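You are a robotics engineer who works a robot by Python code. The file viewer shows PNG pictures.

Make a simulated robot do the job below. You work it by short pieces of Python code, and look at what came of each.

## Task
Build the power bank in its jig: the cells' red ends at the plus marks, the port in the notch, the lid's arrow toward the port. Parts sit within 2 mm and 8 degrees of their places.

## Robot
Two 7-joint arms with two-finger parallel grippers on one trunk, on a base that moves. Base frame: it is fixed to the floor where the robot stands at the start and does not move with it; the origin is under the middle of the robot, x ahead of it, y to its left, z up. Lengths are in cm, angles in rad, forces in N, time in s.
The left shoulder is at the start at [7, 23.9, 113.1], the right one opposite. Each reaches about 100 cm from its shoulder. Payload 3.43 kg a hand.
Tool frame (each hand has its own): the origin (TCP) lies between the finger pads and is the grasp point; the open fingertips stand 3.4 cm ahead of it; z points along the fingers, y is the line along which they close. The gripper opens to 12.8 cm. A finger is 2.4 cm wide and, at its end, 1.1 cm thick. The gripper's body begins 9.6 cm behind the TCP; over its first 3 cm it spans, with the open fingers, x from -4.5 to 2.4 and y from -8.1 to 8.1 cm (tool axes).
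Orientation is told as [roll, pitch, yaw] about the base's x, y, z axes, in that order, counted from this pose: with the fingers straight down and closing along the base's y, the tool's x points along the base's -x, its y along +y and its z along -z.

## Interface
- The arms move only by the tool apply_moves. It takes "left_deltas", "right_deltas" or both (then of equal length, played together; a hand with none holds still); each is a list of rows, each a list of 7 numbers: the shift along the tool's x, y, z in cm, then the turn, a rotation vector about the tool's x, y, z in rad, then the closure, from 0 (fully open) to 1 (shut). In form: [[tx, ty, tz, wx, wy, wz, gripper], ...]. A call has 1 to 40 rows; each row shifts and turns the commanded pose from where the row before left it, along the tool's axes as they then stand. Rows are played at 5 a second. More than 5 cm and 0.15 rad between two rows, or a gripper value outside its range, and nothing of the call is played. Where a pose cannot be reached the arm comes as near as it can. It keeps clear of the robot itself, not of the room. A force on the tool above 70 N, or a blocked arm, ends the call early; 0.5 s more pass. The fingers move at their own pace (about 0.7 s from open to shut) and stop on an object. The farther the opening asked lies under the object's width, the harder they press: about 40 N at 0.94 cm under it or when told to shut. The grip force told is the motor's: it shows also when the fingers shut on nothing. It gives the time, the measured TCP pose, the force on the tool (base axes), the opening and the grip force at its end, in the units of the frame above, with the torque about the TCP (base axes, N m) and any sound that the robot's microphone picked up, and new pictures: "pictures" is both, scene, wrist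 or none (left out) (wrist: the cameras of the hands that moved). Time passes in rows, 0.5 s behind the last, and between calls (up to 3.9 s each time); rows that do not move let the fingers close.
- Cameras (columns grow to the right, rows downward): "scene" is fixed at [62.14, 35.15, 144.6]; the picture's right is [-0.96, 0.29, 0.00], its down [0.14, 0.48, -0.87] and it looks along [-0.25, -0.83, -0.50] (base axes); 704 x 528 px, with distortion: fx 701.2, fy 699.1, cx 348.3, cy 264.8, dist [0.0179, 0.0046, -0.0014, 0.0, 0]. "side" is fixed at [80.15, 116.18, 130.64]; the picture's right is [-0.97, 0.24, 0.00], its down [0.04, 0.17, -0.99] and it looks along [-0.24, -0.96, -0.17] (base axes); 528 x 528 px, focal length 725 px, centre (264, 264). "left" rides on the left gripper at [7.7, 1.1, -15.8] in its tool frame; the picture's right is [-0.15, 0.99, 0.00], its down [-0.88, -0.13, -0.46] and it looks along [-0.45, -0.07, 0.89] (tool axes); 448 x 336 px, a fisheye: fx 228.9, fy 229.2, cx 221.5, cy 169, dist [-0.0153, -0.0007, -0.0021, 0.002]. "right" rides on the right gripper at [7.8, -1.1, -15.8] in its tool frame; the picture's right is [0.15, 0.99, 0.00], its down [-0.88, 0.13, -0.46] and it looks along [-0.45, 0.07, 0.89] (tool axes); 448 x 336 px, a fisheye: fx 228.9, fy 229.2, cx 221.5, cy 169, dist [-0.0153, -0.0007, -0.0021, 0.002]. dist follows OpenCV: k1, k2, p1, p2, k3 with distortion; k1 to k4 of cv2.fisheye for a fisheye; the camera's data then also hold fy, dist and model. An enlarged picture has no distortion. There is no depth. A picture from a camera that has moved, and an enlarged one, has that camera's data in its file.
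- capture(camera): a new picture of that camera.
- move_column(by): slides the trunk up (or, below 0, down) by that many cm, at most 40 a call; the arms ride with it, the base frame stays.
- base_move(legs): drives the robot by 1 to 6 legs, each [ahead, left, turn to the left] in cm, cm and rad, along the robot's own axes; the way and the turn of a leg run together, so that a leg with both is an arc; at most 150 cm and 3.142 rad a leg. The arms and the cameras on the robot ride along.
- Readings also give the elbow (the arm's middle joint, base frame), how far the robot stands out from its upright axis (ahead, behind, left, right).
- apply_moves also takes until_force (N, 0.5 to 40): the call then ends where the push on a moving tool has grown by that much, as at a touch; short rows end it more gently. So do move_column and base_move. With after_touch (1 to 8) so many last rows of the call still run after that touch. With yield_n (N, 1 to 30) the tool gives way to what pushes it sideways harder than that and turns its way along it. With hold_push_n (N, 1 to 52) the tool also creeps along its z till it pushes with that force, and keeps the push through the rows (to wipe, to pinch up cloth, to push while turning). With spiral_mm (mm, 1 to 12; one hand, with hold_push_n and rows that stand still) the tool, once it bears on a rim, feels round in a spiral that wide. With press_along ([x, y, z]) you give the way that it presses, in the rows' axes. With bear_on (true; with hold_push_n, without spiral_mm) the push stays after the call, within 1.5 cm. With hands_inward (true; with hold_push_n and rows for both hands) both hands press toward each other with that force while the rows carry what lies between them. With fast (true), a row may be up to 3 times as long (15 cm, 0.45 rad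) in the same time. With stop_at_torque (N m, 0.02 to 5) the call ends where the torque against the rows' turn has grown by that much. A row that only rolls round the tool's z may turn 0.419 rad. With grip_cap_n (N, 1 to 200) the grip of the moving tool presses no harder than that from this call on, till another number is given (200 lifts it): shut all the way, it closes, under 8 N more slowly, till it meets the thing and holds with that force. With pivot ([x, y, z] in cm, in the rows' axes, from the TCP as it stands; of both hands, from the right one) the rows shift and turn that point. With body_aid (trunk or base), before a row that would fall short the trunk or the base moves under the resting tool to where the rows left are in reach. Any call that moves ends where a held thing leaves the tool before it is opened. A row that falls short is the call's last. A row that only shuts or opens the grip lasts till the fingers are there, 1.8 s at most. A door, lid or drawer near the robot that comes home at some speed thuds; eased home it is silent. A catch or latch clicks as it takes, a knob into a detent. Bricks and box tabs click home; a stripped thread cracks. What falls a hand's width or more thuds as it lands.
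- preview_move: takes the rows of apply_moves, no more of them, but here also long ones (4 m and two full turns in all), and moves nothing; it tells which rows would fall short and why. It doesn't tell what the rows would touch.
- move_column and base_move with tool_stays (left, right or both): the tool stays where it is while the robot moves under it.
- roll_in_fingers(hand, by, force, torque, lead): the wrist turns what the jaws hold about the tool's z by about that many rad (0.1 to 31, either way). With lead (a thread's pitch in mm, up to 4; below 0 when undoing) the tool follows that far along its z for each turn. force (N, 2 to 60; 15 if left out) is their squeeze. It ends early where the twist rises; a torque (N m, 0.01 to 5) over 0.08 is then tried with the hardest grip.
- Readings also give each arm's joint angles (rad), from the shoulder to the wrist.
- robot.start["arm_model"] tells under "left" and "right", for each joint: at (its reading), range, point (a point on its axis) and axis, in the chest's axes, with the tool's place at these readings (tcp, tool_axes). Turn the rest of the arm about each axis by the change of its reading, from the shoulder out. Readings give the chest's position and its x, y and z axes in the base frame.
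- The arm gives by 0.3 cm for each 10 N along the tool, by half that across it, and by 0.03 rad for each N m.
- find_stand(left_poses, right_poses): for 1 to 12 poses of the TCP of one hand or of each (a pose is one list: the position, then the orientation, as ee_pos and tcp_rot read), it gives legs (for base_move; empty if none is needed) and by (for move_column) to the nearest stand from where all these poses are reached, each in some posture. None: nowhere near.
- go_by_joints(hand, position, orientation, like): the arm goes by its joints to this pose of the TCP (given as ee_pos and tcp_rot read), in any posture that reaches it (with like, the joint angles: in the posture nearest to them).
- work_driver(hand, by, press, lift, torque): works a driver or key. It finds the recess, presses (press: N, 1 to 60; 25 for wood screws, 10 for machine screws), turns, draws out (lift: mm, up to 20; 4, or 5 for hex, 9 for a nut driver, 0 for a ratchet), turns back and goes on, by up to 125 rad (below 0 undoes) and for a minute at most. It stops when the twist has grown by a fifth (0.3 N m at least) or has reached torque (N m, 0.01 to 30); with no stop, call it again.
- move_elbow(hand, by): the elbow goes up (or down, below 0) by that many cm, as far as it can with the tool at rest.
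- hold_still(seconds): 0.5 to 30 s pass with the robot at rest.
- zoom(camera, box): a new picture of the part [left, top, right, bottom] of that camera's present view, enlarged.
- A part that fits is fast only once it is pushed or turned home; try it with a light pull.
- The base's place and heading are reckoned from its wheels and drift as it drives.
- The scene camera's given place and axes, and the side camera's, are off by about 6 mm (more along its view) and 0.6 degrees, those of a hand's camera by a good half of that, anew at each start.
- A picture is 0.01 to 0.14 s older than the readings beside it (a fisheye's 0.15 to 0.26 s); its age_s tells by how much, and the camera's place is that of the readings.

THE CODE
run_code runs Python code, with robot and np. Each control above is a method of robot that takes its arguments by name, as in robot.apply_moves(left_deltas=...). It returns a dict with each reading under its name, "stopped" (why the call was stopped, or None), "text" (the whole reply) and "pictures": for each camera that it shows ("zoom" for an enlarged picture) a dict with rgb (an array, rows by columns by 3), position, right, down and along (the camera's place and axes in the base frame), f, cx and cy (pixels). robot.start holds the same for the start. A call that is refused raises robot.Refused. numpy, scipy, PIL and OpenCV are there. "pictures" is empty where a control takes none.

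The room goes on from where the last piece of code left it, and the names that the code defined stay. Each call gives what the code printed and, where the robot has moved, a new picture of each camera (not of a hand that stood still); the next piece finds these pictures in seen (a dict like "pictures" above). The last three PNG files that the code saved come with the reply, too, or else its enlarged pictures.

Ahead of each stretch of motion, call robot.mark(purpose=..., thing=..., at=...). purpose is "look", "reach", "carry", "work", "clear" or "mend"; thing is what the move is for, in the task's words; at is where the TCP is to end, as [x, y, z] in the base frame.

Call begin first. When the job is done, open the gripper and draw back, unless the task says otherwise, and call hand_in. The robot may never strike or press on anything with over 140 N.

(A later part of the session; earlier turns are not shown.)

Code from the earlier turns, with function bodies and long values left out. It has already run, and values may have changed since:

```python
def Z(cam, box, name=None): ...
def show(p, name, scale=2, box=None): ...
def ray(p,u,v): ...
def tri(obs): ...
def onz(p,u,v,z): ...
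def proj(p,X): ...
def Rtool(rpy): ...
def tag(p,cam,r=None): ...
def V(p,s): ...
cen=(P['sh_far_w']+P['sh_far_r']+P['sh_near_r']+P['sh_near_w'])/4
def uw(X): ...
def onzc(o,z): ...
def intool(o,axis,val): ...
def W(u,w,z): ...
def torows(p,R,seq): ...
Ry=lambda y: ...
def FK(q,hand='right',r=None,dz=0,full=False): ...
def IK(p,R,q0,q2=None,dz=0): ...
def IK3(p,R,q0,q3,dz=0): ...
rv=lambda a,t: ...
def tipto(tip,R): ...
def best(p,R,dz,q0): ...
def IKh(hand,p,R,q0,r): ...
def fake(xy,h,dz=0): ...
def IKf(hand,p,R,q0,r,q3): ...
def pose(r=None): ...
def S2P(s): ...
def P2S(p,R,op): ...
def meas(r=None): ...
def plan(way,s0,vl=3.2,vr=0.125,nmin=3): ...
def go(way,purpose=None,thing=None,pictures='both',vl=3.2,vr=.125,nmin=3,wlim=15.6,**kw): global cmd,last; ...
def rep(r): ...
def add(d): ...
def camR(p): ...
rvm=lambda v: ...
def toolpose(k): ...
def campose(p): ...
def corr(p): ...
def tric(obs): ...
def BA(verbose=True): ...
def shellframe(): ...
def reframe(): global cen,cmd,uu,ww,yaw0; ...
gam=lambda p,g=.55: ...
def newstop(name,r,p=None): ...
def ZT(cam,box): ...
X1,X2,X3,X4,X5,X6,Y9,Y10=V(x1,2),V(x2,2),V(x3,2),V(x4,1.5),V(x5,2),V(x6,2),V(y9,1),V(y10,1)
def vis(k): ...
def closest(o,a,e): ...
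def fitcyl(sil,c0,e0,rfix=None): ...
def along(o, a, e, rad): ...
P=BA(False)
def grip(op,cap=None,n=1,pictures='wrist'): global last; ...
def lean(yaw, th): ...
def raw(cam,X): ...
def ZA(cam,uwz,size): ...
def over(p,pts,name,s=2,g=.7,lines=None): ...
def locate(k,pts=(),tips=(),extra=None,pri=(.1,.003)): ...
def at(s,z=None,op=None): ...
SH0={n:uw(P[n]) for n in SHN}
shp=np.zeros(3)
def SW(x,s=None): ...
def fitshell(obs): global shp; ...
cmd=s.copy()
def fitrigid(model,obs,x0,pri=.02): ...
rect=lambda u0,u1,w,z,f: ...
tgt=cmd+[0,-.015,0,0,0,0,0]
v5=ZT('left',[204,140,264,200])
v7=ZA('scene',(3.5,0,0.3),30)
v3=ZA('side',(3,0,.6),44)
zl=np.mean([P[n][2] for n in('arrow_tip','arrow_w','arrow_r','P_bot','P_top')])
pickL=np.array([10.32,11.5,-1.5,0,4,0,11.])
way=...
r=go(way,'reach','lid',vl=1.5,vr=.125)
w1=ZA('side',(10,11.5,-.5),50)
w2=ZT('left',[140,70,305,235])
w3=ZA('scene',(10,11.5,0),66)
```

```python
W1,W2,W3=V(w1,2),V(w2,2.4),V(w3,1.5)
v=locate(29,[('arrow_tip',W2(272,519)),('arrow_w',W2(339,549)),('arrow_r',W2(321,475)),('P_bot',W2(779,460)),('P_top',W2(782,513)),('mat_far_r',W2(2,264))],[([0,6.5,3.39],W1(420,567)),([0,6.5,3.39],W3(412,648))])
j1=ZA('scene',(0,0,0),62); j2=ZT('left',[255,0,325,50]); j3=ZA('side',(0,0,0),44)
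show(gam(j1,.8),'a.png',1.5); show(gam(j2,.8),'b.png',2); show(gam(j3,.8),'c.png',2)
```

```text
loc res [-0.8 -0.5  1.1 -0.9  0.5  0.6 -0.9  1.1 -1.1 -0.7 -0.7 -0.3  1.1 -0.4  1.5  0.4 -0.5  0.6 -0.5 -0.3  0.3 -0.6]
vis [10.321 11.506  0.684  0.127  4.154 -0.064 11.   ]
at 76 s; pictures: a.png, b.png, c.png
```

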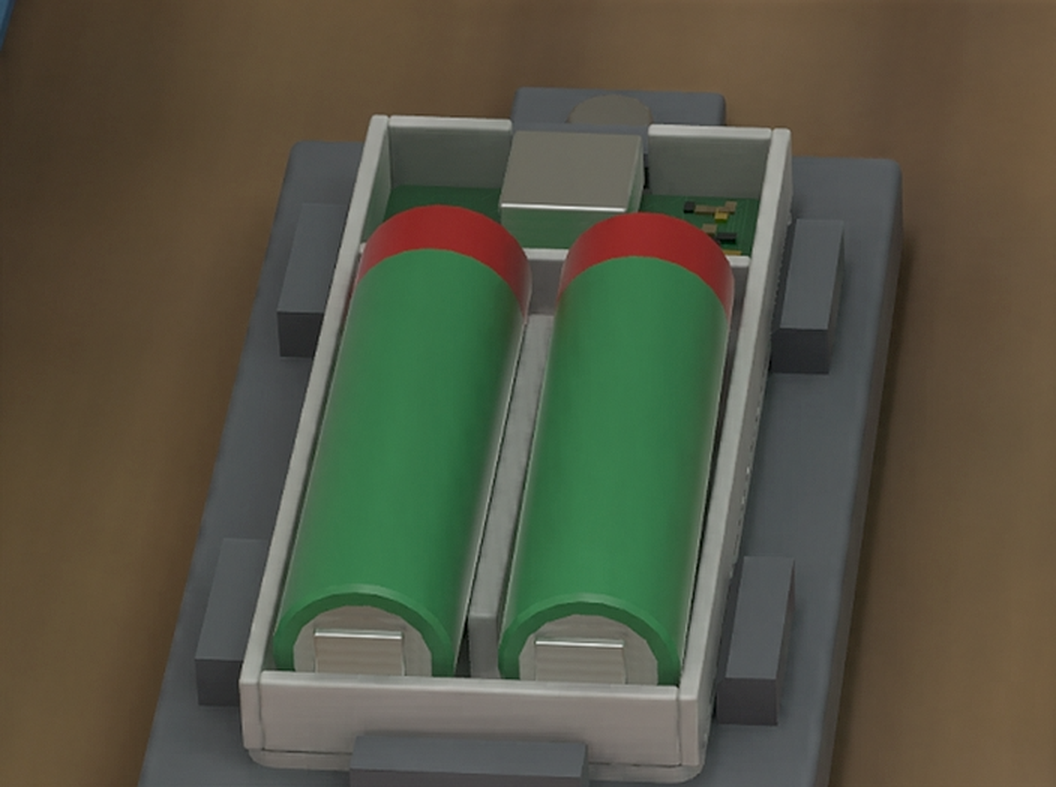

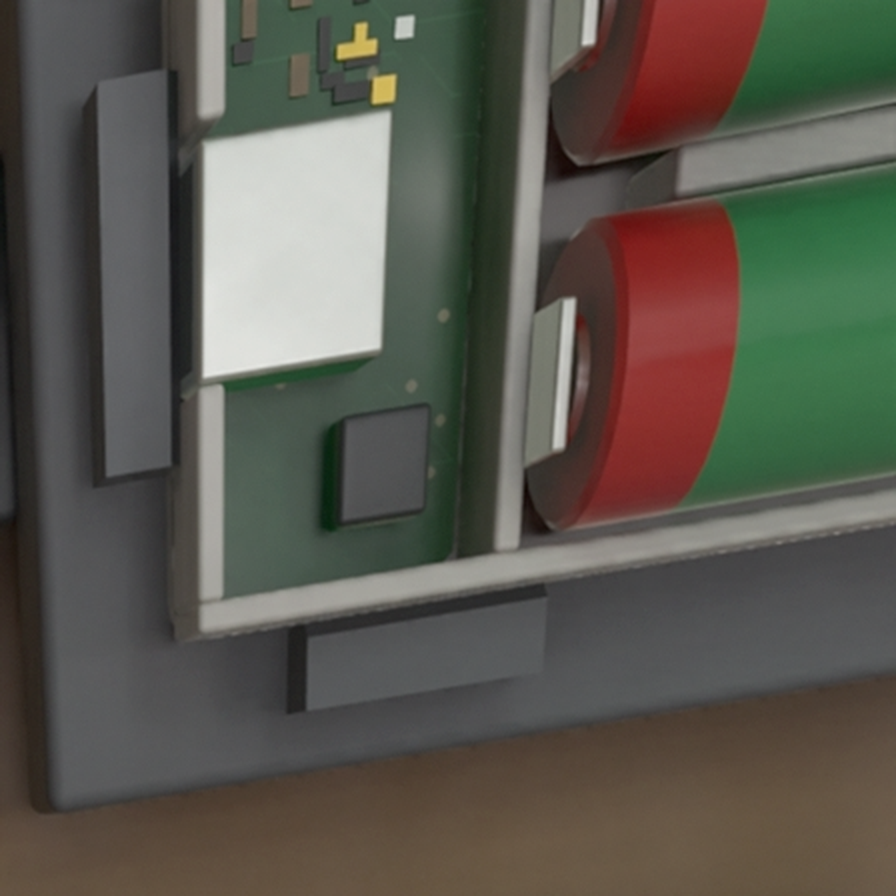

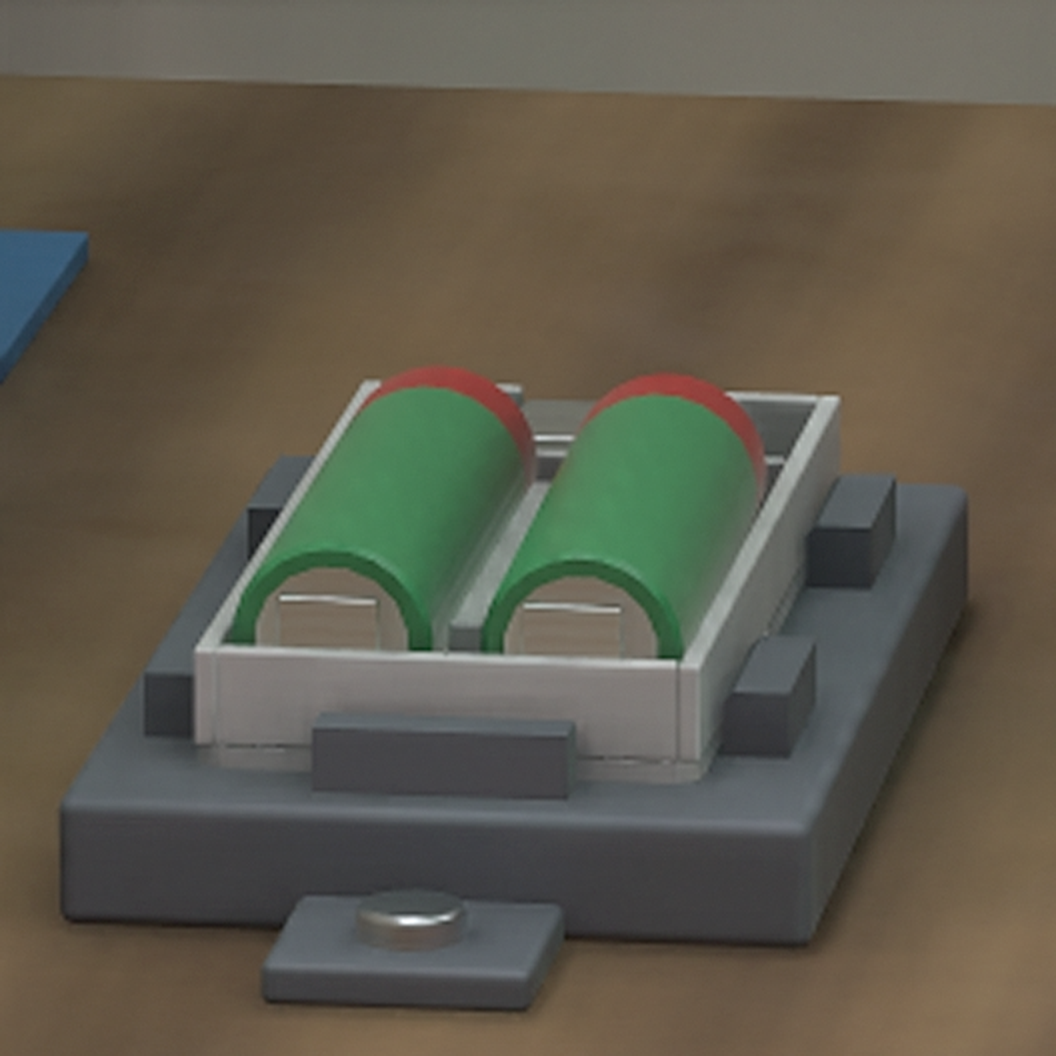

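```python
J1,J3=V(j1,1.5),V(j3,2)
fitshell([('sh_far_w',J1(372,114)),('sh_far_r',J1(792,129)),('notch_w',J1(512,119)),('notch_r',J1(649,124)),('mw_top_w',J1(314,628)),('mw_top_r',J1(403,631)),('mr_top_w',J1(535,638)),('mr_top_r',J1(624,641)),('sh_near_w',J1(240,681)),('sh_near_r',J1(699,697)),('sh_near_w',J3(194,651)),('sh_near_r',J3(700,667)),('sh_far_r',J3(839,397)),('sh_far_w',J3(363,380))])
cmd[:3]=v[:3]; cmd[2]-=.04
pickL=np.array([10.28,11.515,-1.5,0,4,0,10.6])
r=go([at(pickL,-.3),pickL],'reach','lid',vl=.6,pictures='none')
r=grip(0,30); newstop(30,r); g2=ZT('left',[140,70,305,235]); g1=ZA('side',(10,11.5,-.5),50)
assert 9.2<r['left_gripper_width']<9.8
s=at(pickL,op=0); placeL=np.array([shp[0],shp[1],.29,shp[2],4,0,0])
way=[at(s,s[2]+dz) for dz in(.25,.55,.95,1.5)]+[[9.8,10.9,1.6,0,4,0,0],[5.2,5.8,2.9,0,4,0,0],[.4,.45,2.5,0,4,0,0],at(placeL,1.55)]
r=go(way,'carry','lid',vl=1.5); newstop(31,r)
v1=ZT('left',[140,70,305,235]); v2=ZA('scene',(0,0,.8),72); v3=ZA('side',(0,0,.8),48)
show(np.hstack([gam(g2,.7),gam(v1,.7)]),'a.png',1.7); show(gam(v2,.7),'b.png',1.5); show(gam(v3,.7),'c.png',2)
```

```text
shell [ 0.028  0.027 -0.211] [ 0.5  0.3 -1.1 -0.3 -0.   0.2  0.1  0.3  0.6  1.6  0.2  1.2  0.6 -0.1 -0.1 -0.5 -0.3 -0.3 -1.2 -1.5  0.  -0.6 -0.4 -1.8  0.5 -0.1  0.7  0.6]
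t 77.2 stopped None 
cmd  [10.28  11.515 -1.5    0.     4.     0.    10.6  ] 
meas [10.224 11.595 -1.649  0.072  3.953  0.177 10.61 ] 
F [0.1, 0.2, 0.1] T [0.0, 0.0, 0.01] grip 0.1 elbow [-21.41    0.534  35.013] q [1.841, -0.236, -1.946, 1.227, -1.234, 1.255, -1.724]
  > left joints allow a turn about the tool's z of: [1.222, -2.967]
t 78.0 stopped None 
cmd  [10.28  11.515 -1.5    0.     4.     0.     0.   ] 
meas [10.259 11.574 -1.679  0.132  3.896  0.238  9.52 ] 
F [0.7, -0.3, 0.0] T [0.03, 0.0, 0.0] grip 28.4 elbow [-21.203   0.665  34.363] q [1.84, -0.237, -1.946, 1.223, -1.232, 1.257, -1.726]
  > left joints allow a turn about the tool's z of: [1.222, -2.967]
t 81.7 stopped None 
cmd  [ 0.028  0.027  1.55  -0.211  4.     0.     0.   ] 
meas [0.038 0.096 1.401 0.132 3.896 0.238 9.52 ] 
F [-0.2, -0.3, 0.3] T [0.02, 0.0, -0.05] grip 27.8 elbow [-30.737   0.302  42.303] q [2.03, -0.012, -1.943, 1.866, -1.276, 1.126, -1.36]
  > left joints allow a turn about the tool's z of: [1.571, -3.142]
at 82 s; pictures: scene, left, side, a.png, b.png, c.png
```

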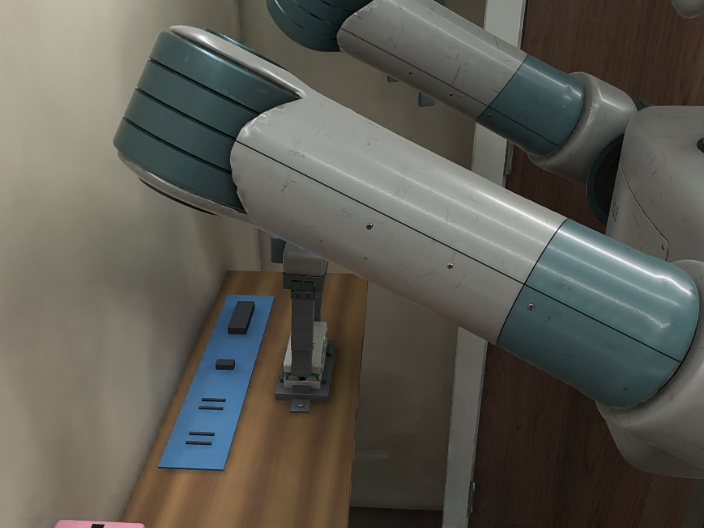

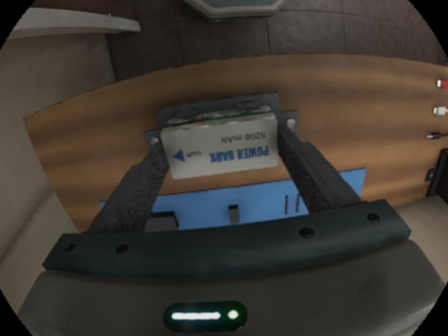

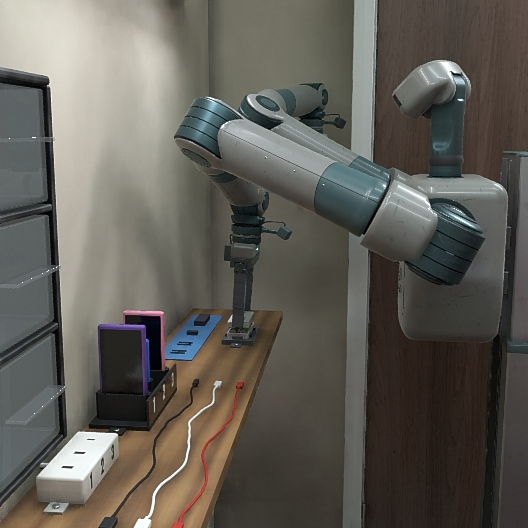

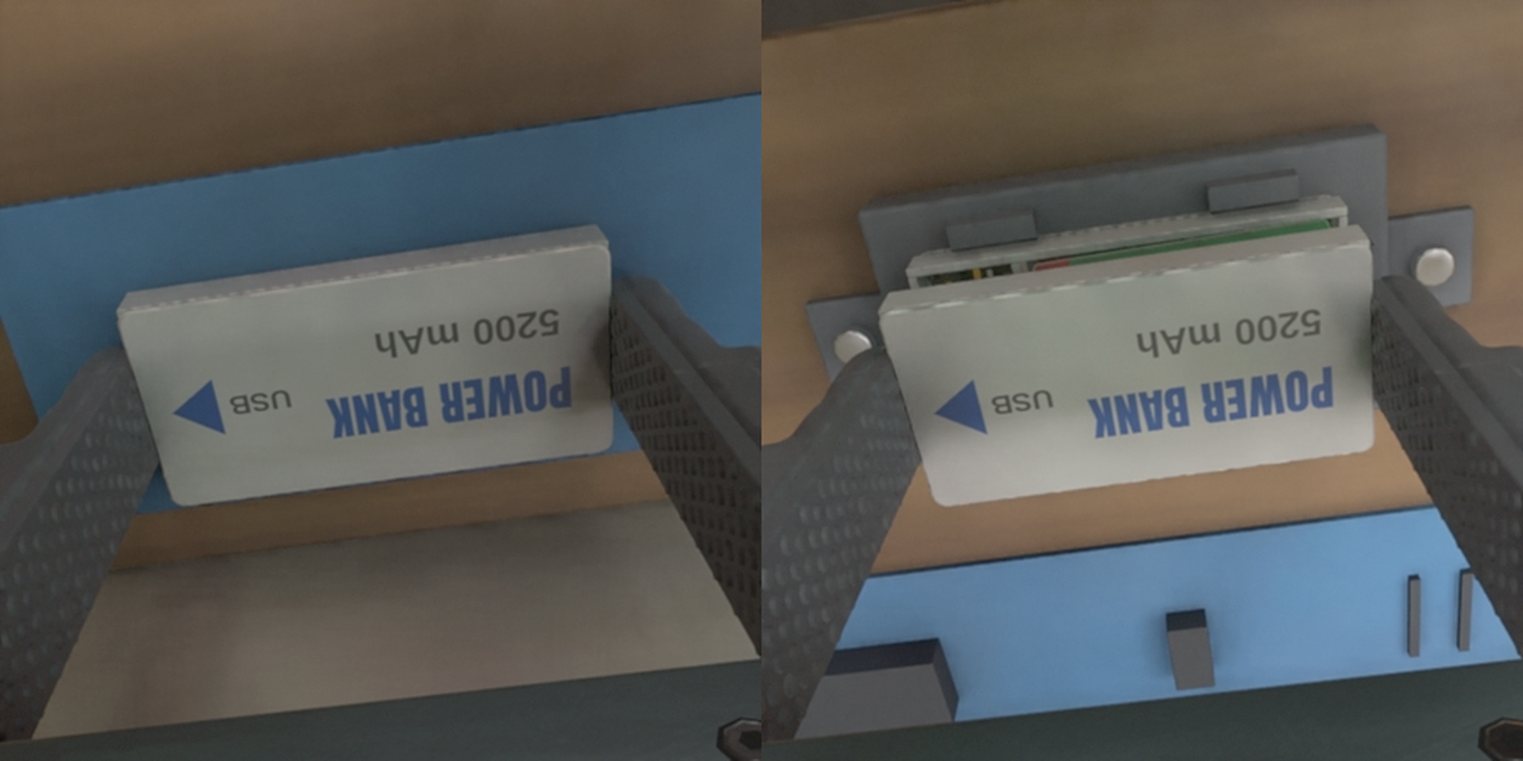

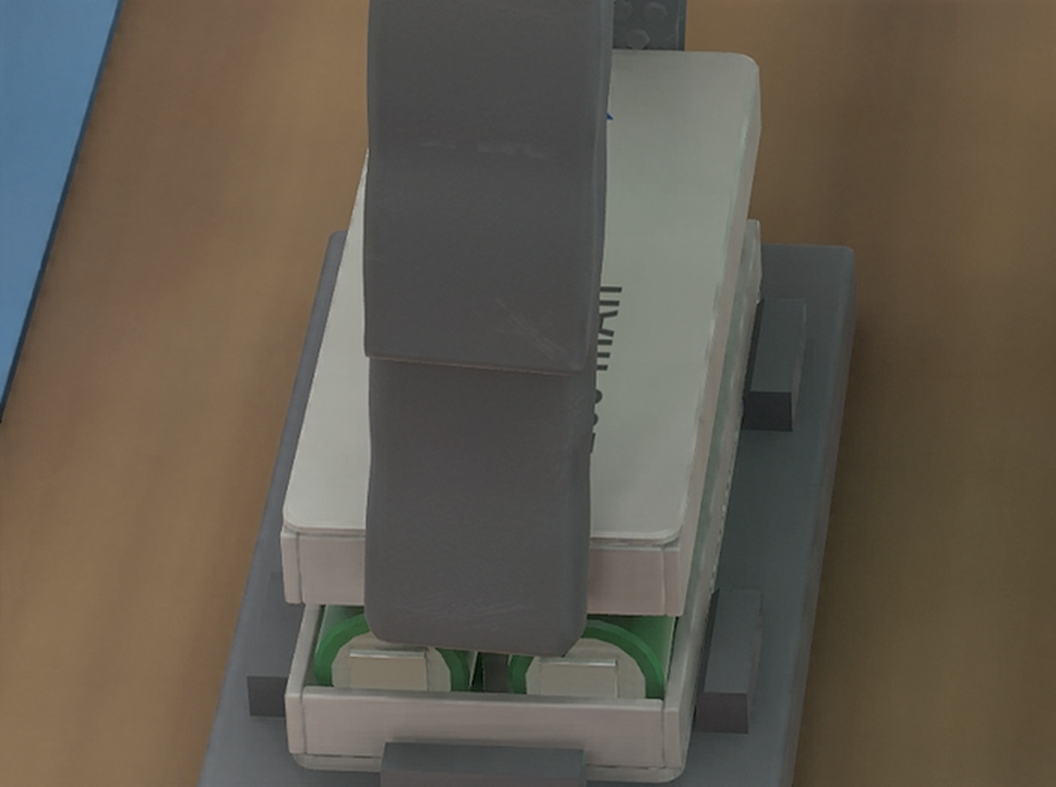

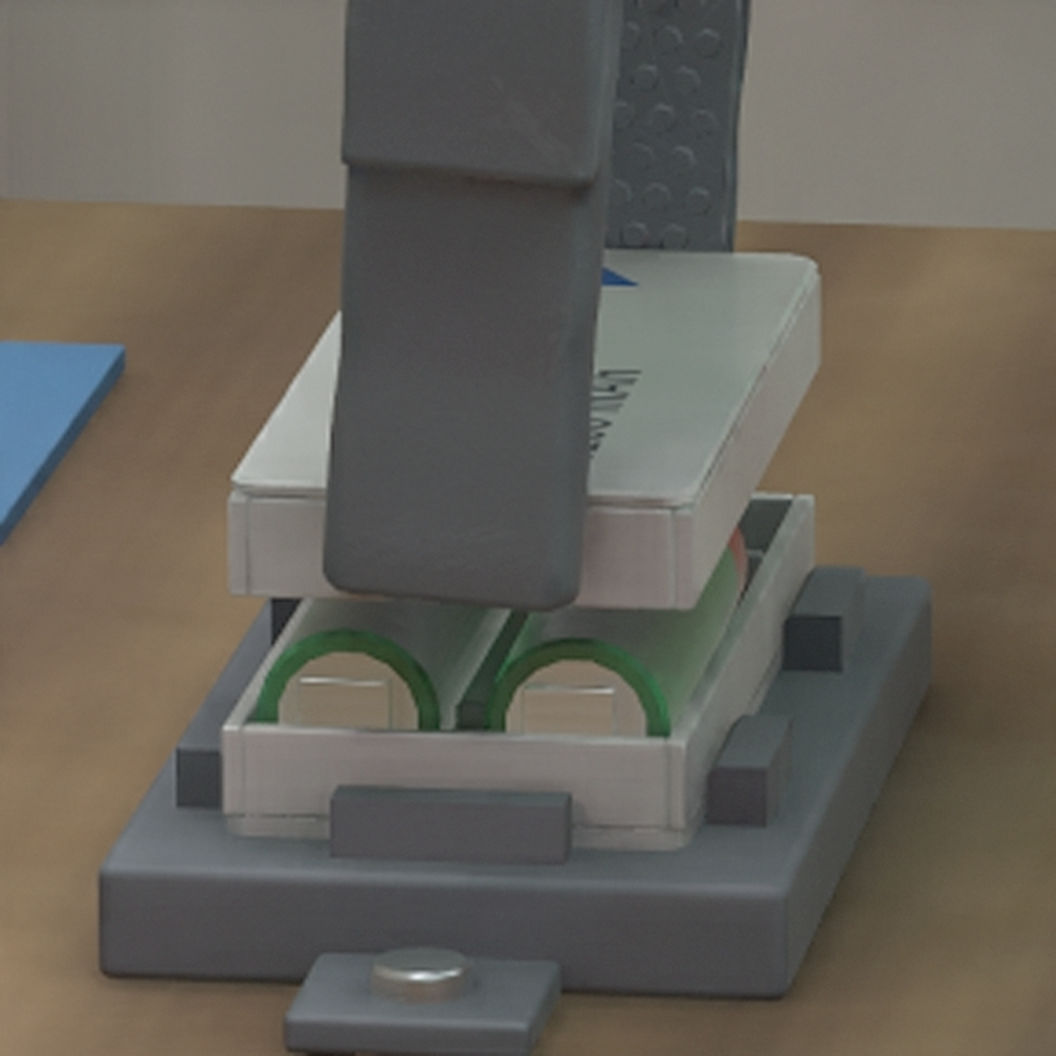

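```python
V1,V2,V3=V(v1,1.7),V(v2,1.5),V(v3,2)
v=locate(31,[('sh_far_r',V1(144.5,268)),('sh_near_r',V1(585.5,207)),('screw_n',V1(673,267))],[([0,5.76,3.39],V3(445,603)),([0,5.76,3.39],V2(469,648))])
LD={'nw':[-4.8,2.29,0],'nr':[-4.8,-2.29,0],'fr':[4.8,-2.29,0]}; LD={k:np.array(x) for k,x in LD.items()}
print(SH0['sh_near_w'],SH0['sh_near_r'],SH0['sh_far_r'])
lx=fitrigid(LD,[('nw',V2(285,602)),('nr',V2(681,616)),('nw',V3(230,594)),('nr',V3(694,610)),('fr',V3(821,360)),('fr',V1(127,292)),('nr',V1(597,225))],[0,0,1.3],.01)
print(shp)
```

```text
loc res [ 0.1 -1.2  0.8 -0.6  0.1  0.7 -1.2  0.9  0.4  0.1  0.3  0.3 -1.   0.1 -0.5 -0.7]
vis [0.058 0.056 1.544 0.211 3.92  0.218 9.52 ]
[-4.797  2.295 -0.013] [-4.796 -2.295  0.022] [ 4.791 -2.288 -0.003]
rigid [ 0.068 -0.034  1.383] [ 0.    -0.559 -0.11 ] [ 0.3  0.1  0.5  0.  -0.5 -0.1 -1.1 -0.4 -0.6  0.2 -0.9 -0.7  0.3 -1.2  0.  -1.  -0.2]
[ 0.028  0.027 -0.211]
at 82 s; pictures: none, as the robot has not moved
```

```python
tgt=cmd+[-.035,.045,0,-.1,0,.35,0]
r=go([at(tgt,1.1),at(tgt,.25)],'carry','lid',vl=.18,until_force=4); newstop(32,r)
v1=ZT('left',[140,70,305,235]); v2=ZA('scene',(0,0,.8),72); v3=ZA('side',(0,0,.8),48)
show(gam(v1,.7),'a.png',2.4); show(gam(v2,.7),'b.png',1.5); show(gam(v3,.7),'c.png',2)
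```

```text
t 83.9 stopped None 
cmd  [-0.007  0.072  0.25  -0.311  4.     0.35   0.   ] 
meas [-0.067  0.045  0.182  0.247  4.067  0.246  9.52 ] 
F [0.6, 0.7, 2.7] T [0.02, -0.07, 0.0] grip 27.3 elbow [-30.113   0.377  41.823] q [2.012, -0.017, -1.957, 1.868, -1.299, 1.115, -1.349]
  > left joints allow a turn about the tool's z of: [1.571, -3.142]
at 84 s; pictures: scene, left, side, a.png, b.png, c.png
```

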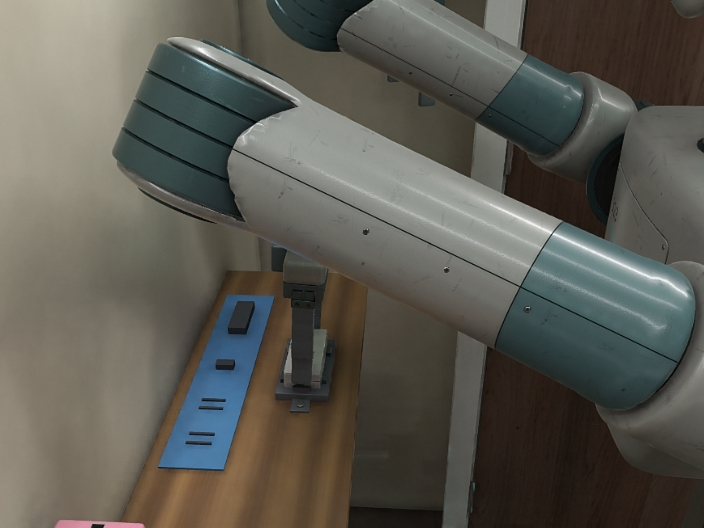

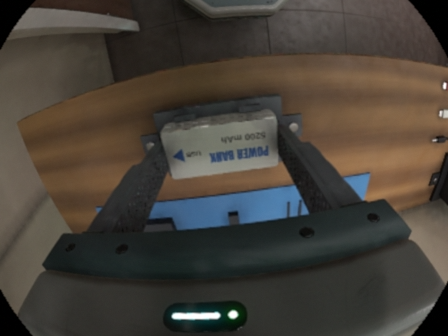

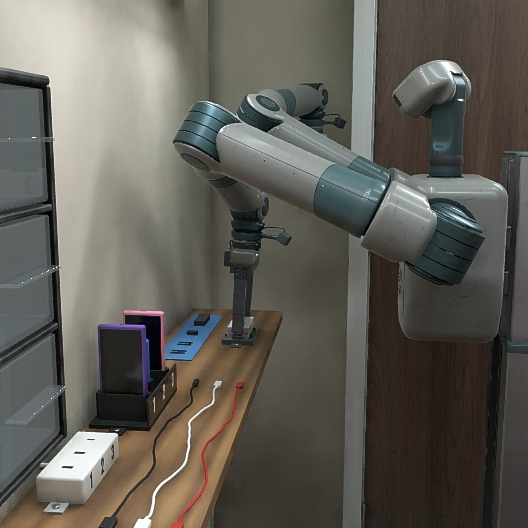

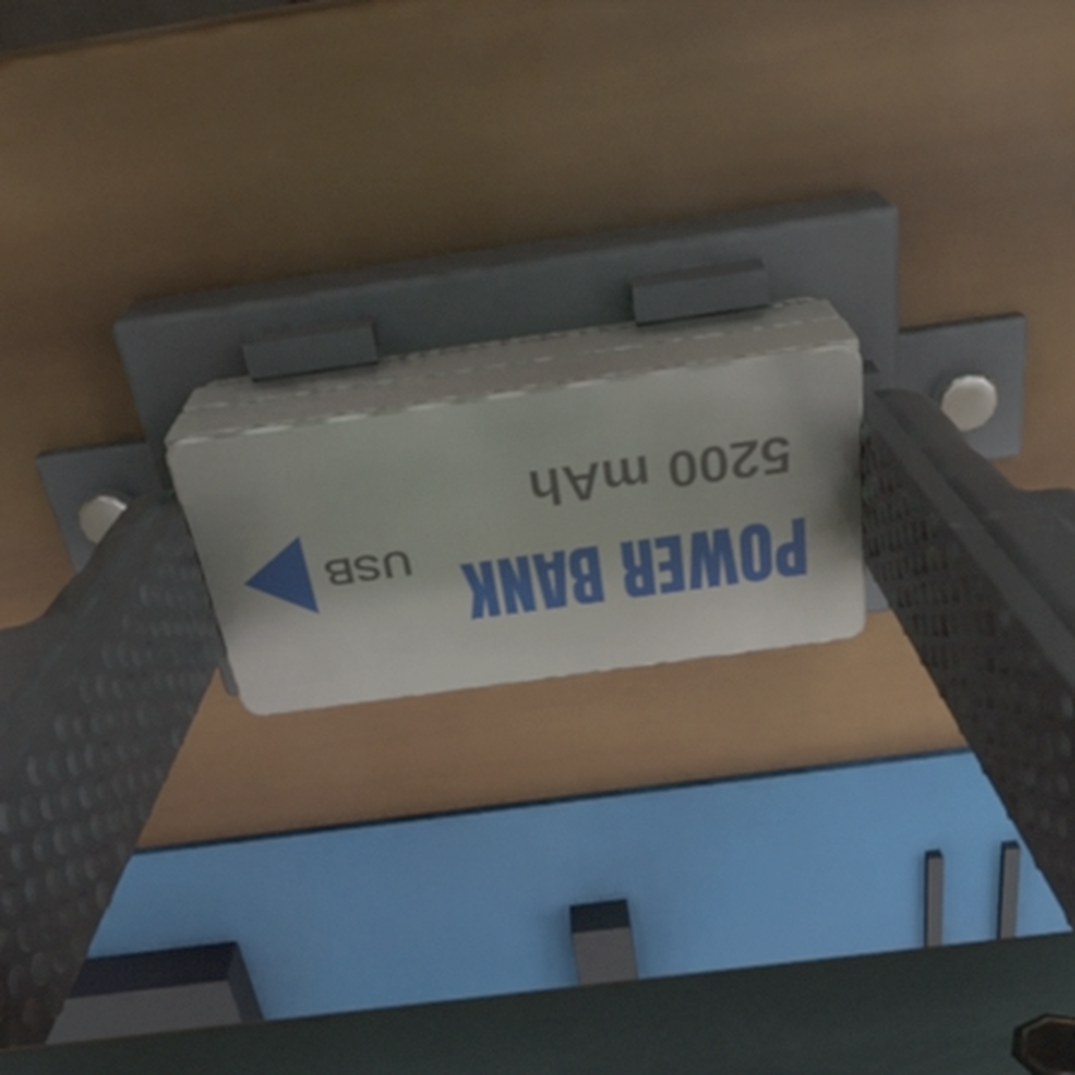

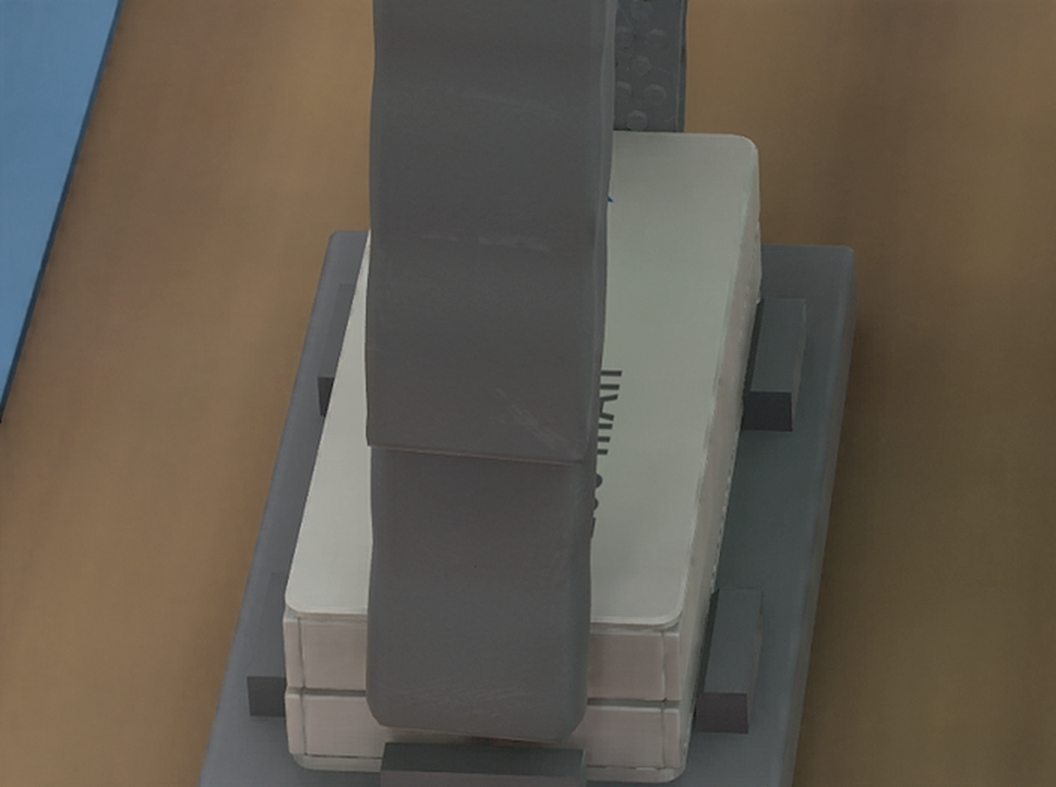

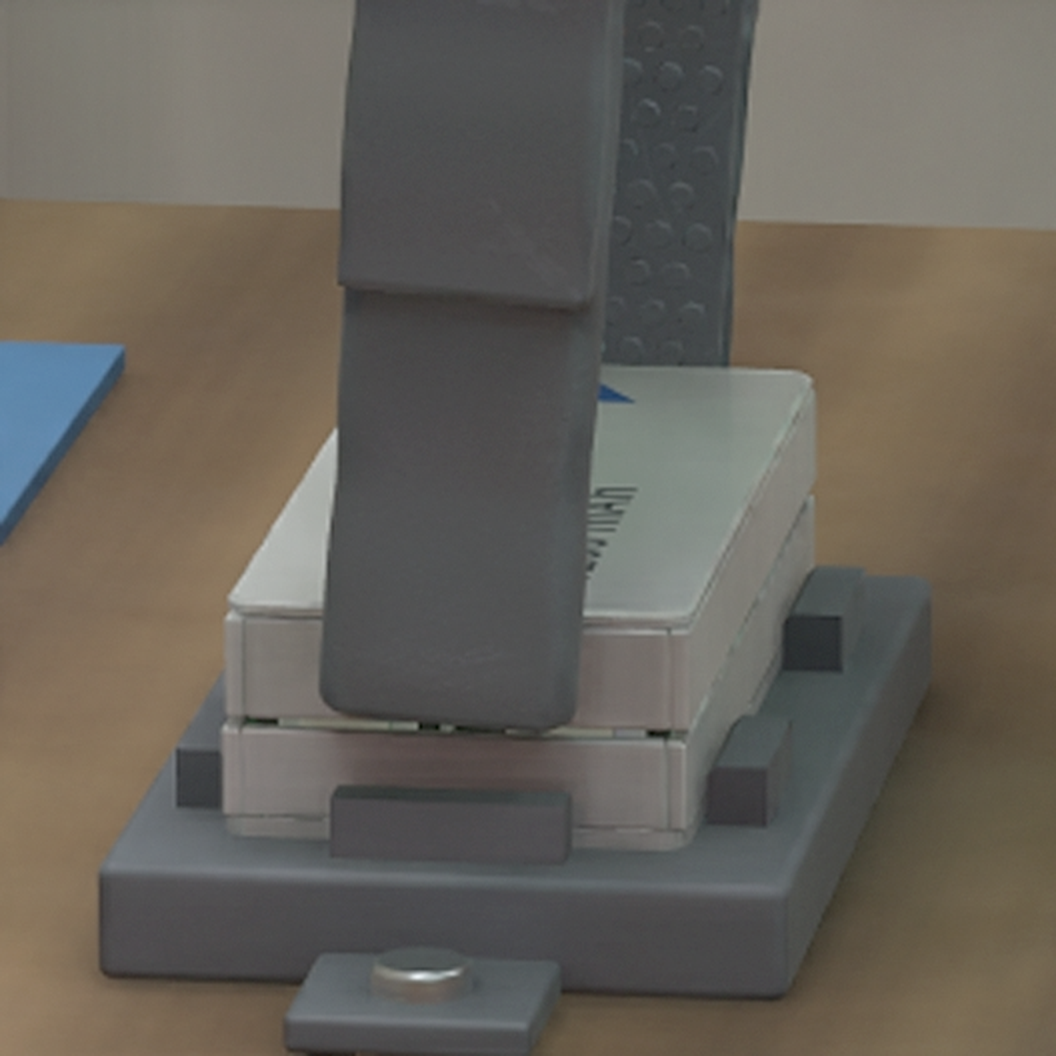

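```python
r=go([at(cmd,-.55)],'work','lid',vl=.12,until_force=24); newstop(33,r)
v1=ZT('left',[140,70,305,235]); v2=ZA('scene',(0,0,.8),72); v3=ZA('side',(0,0,.8),48)
show(gam(v1,.7),'a.png',2.4); show(gam(v2,.7),'b.png',1.5); show(gam(v3,.7),'c.png',2)
```

```text
t 85.9 stopped None 
cmd  [-0.007  0.072 -0.55  -0.311  4.     0.35   0.   ] 
meas [-0.005  0.086  0.042  0.247  4.182  0.247  9.52 ] 
F [-0.5, 0.7, 19.5] T [0.14, -0.08, -0.01] grip 27.9 elbow [-30.545   0.331  41.683] q [2.007, -0.021, -1.958, 1.862, -1.302, 1.115, -1.349]
  > left joints allow a turn about the tool's z of: [1.571, -3.316]
  > heard: snap
at 86 s; pictures: scene, side, a.png, b.png, c.png
```

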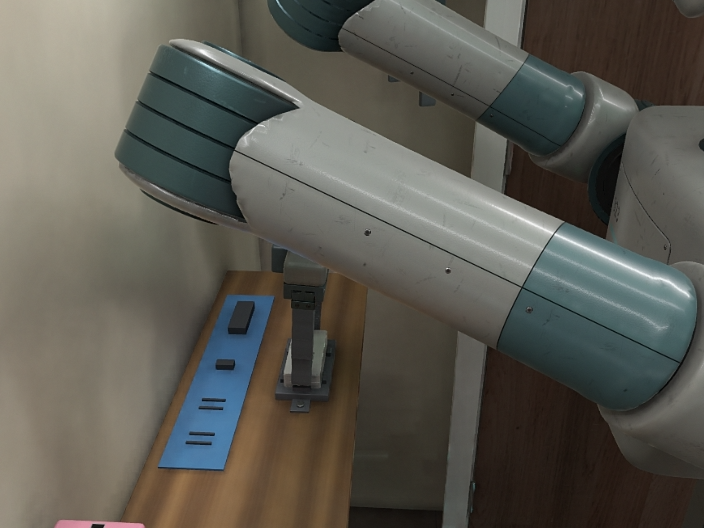

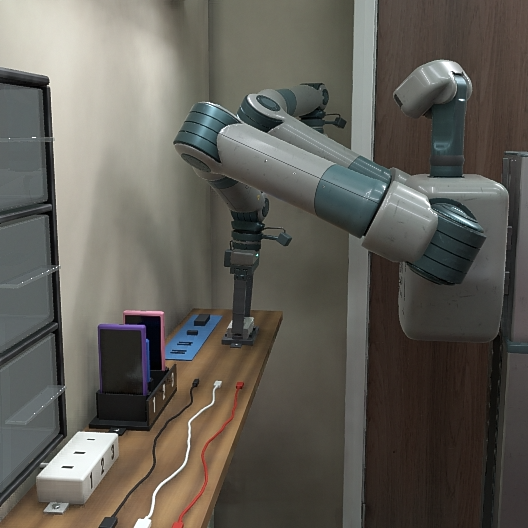

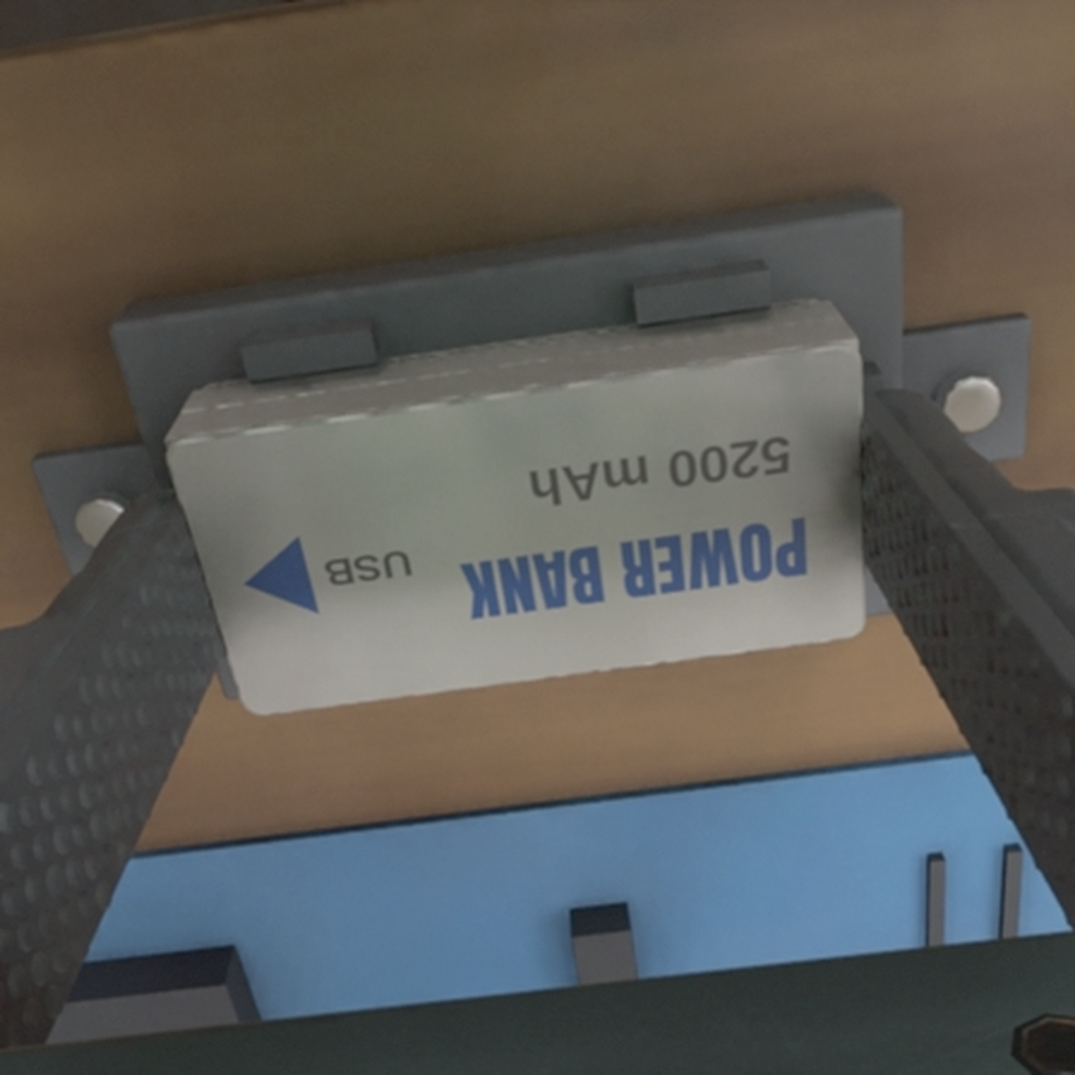

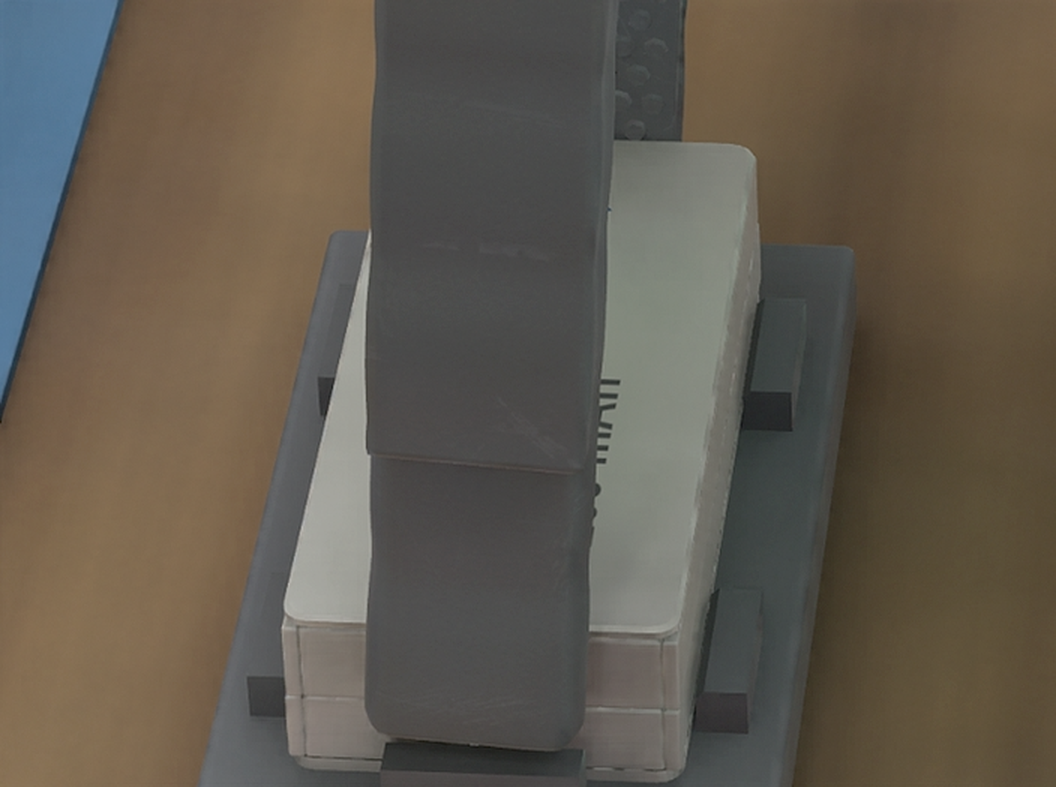

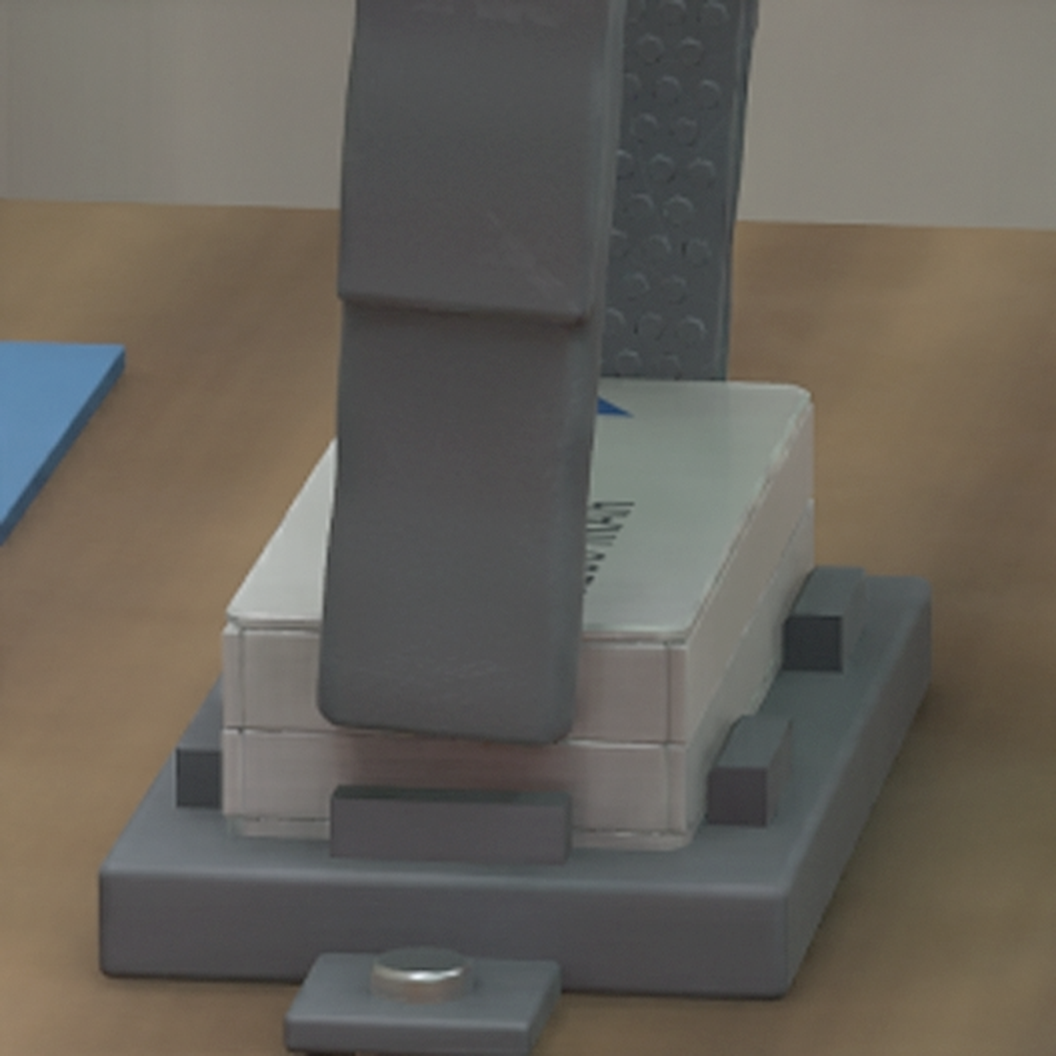

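```python
r=go([at(cmd,.36)],'work','lid',vl=.2); newstop(34,r)
v2=ZA('scene',(0,0,.8),72); v3=ZA('side',(0,0,.8),48)
show(gam(v2,.7),'b.png',1.5); show(gam(v3,.7),'c.png',2)
```

```text
t 87.8 stopped None 
cmd  [-0.007  0.072  0.36  -0.311  4.     0.35   0.   ] 
meas [-0.022  0.03   0.081  0.074  3.896  0.234  9.52 ] 
F [-0.1, 0.4, -0.7] T [-0.01, 0.04, -0.01] grip 28.1 elbow [-30.599   0.503  41.473] q [2.009, -0.016, -1.955, 1.868, -1.3, 1.117, -1.347]
  > left joints allow a turn about the tool's z of: [1.571, -3.142]
at 88 s; pictures: scene, side, b.png, c.png
```

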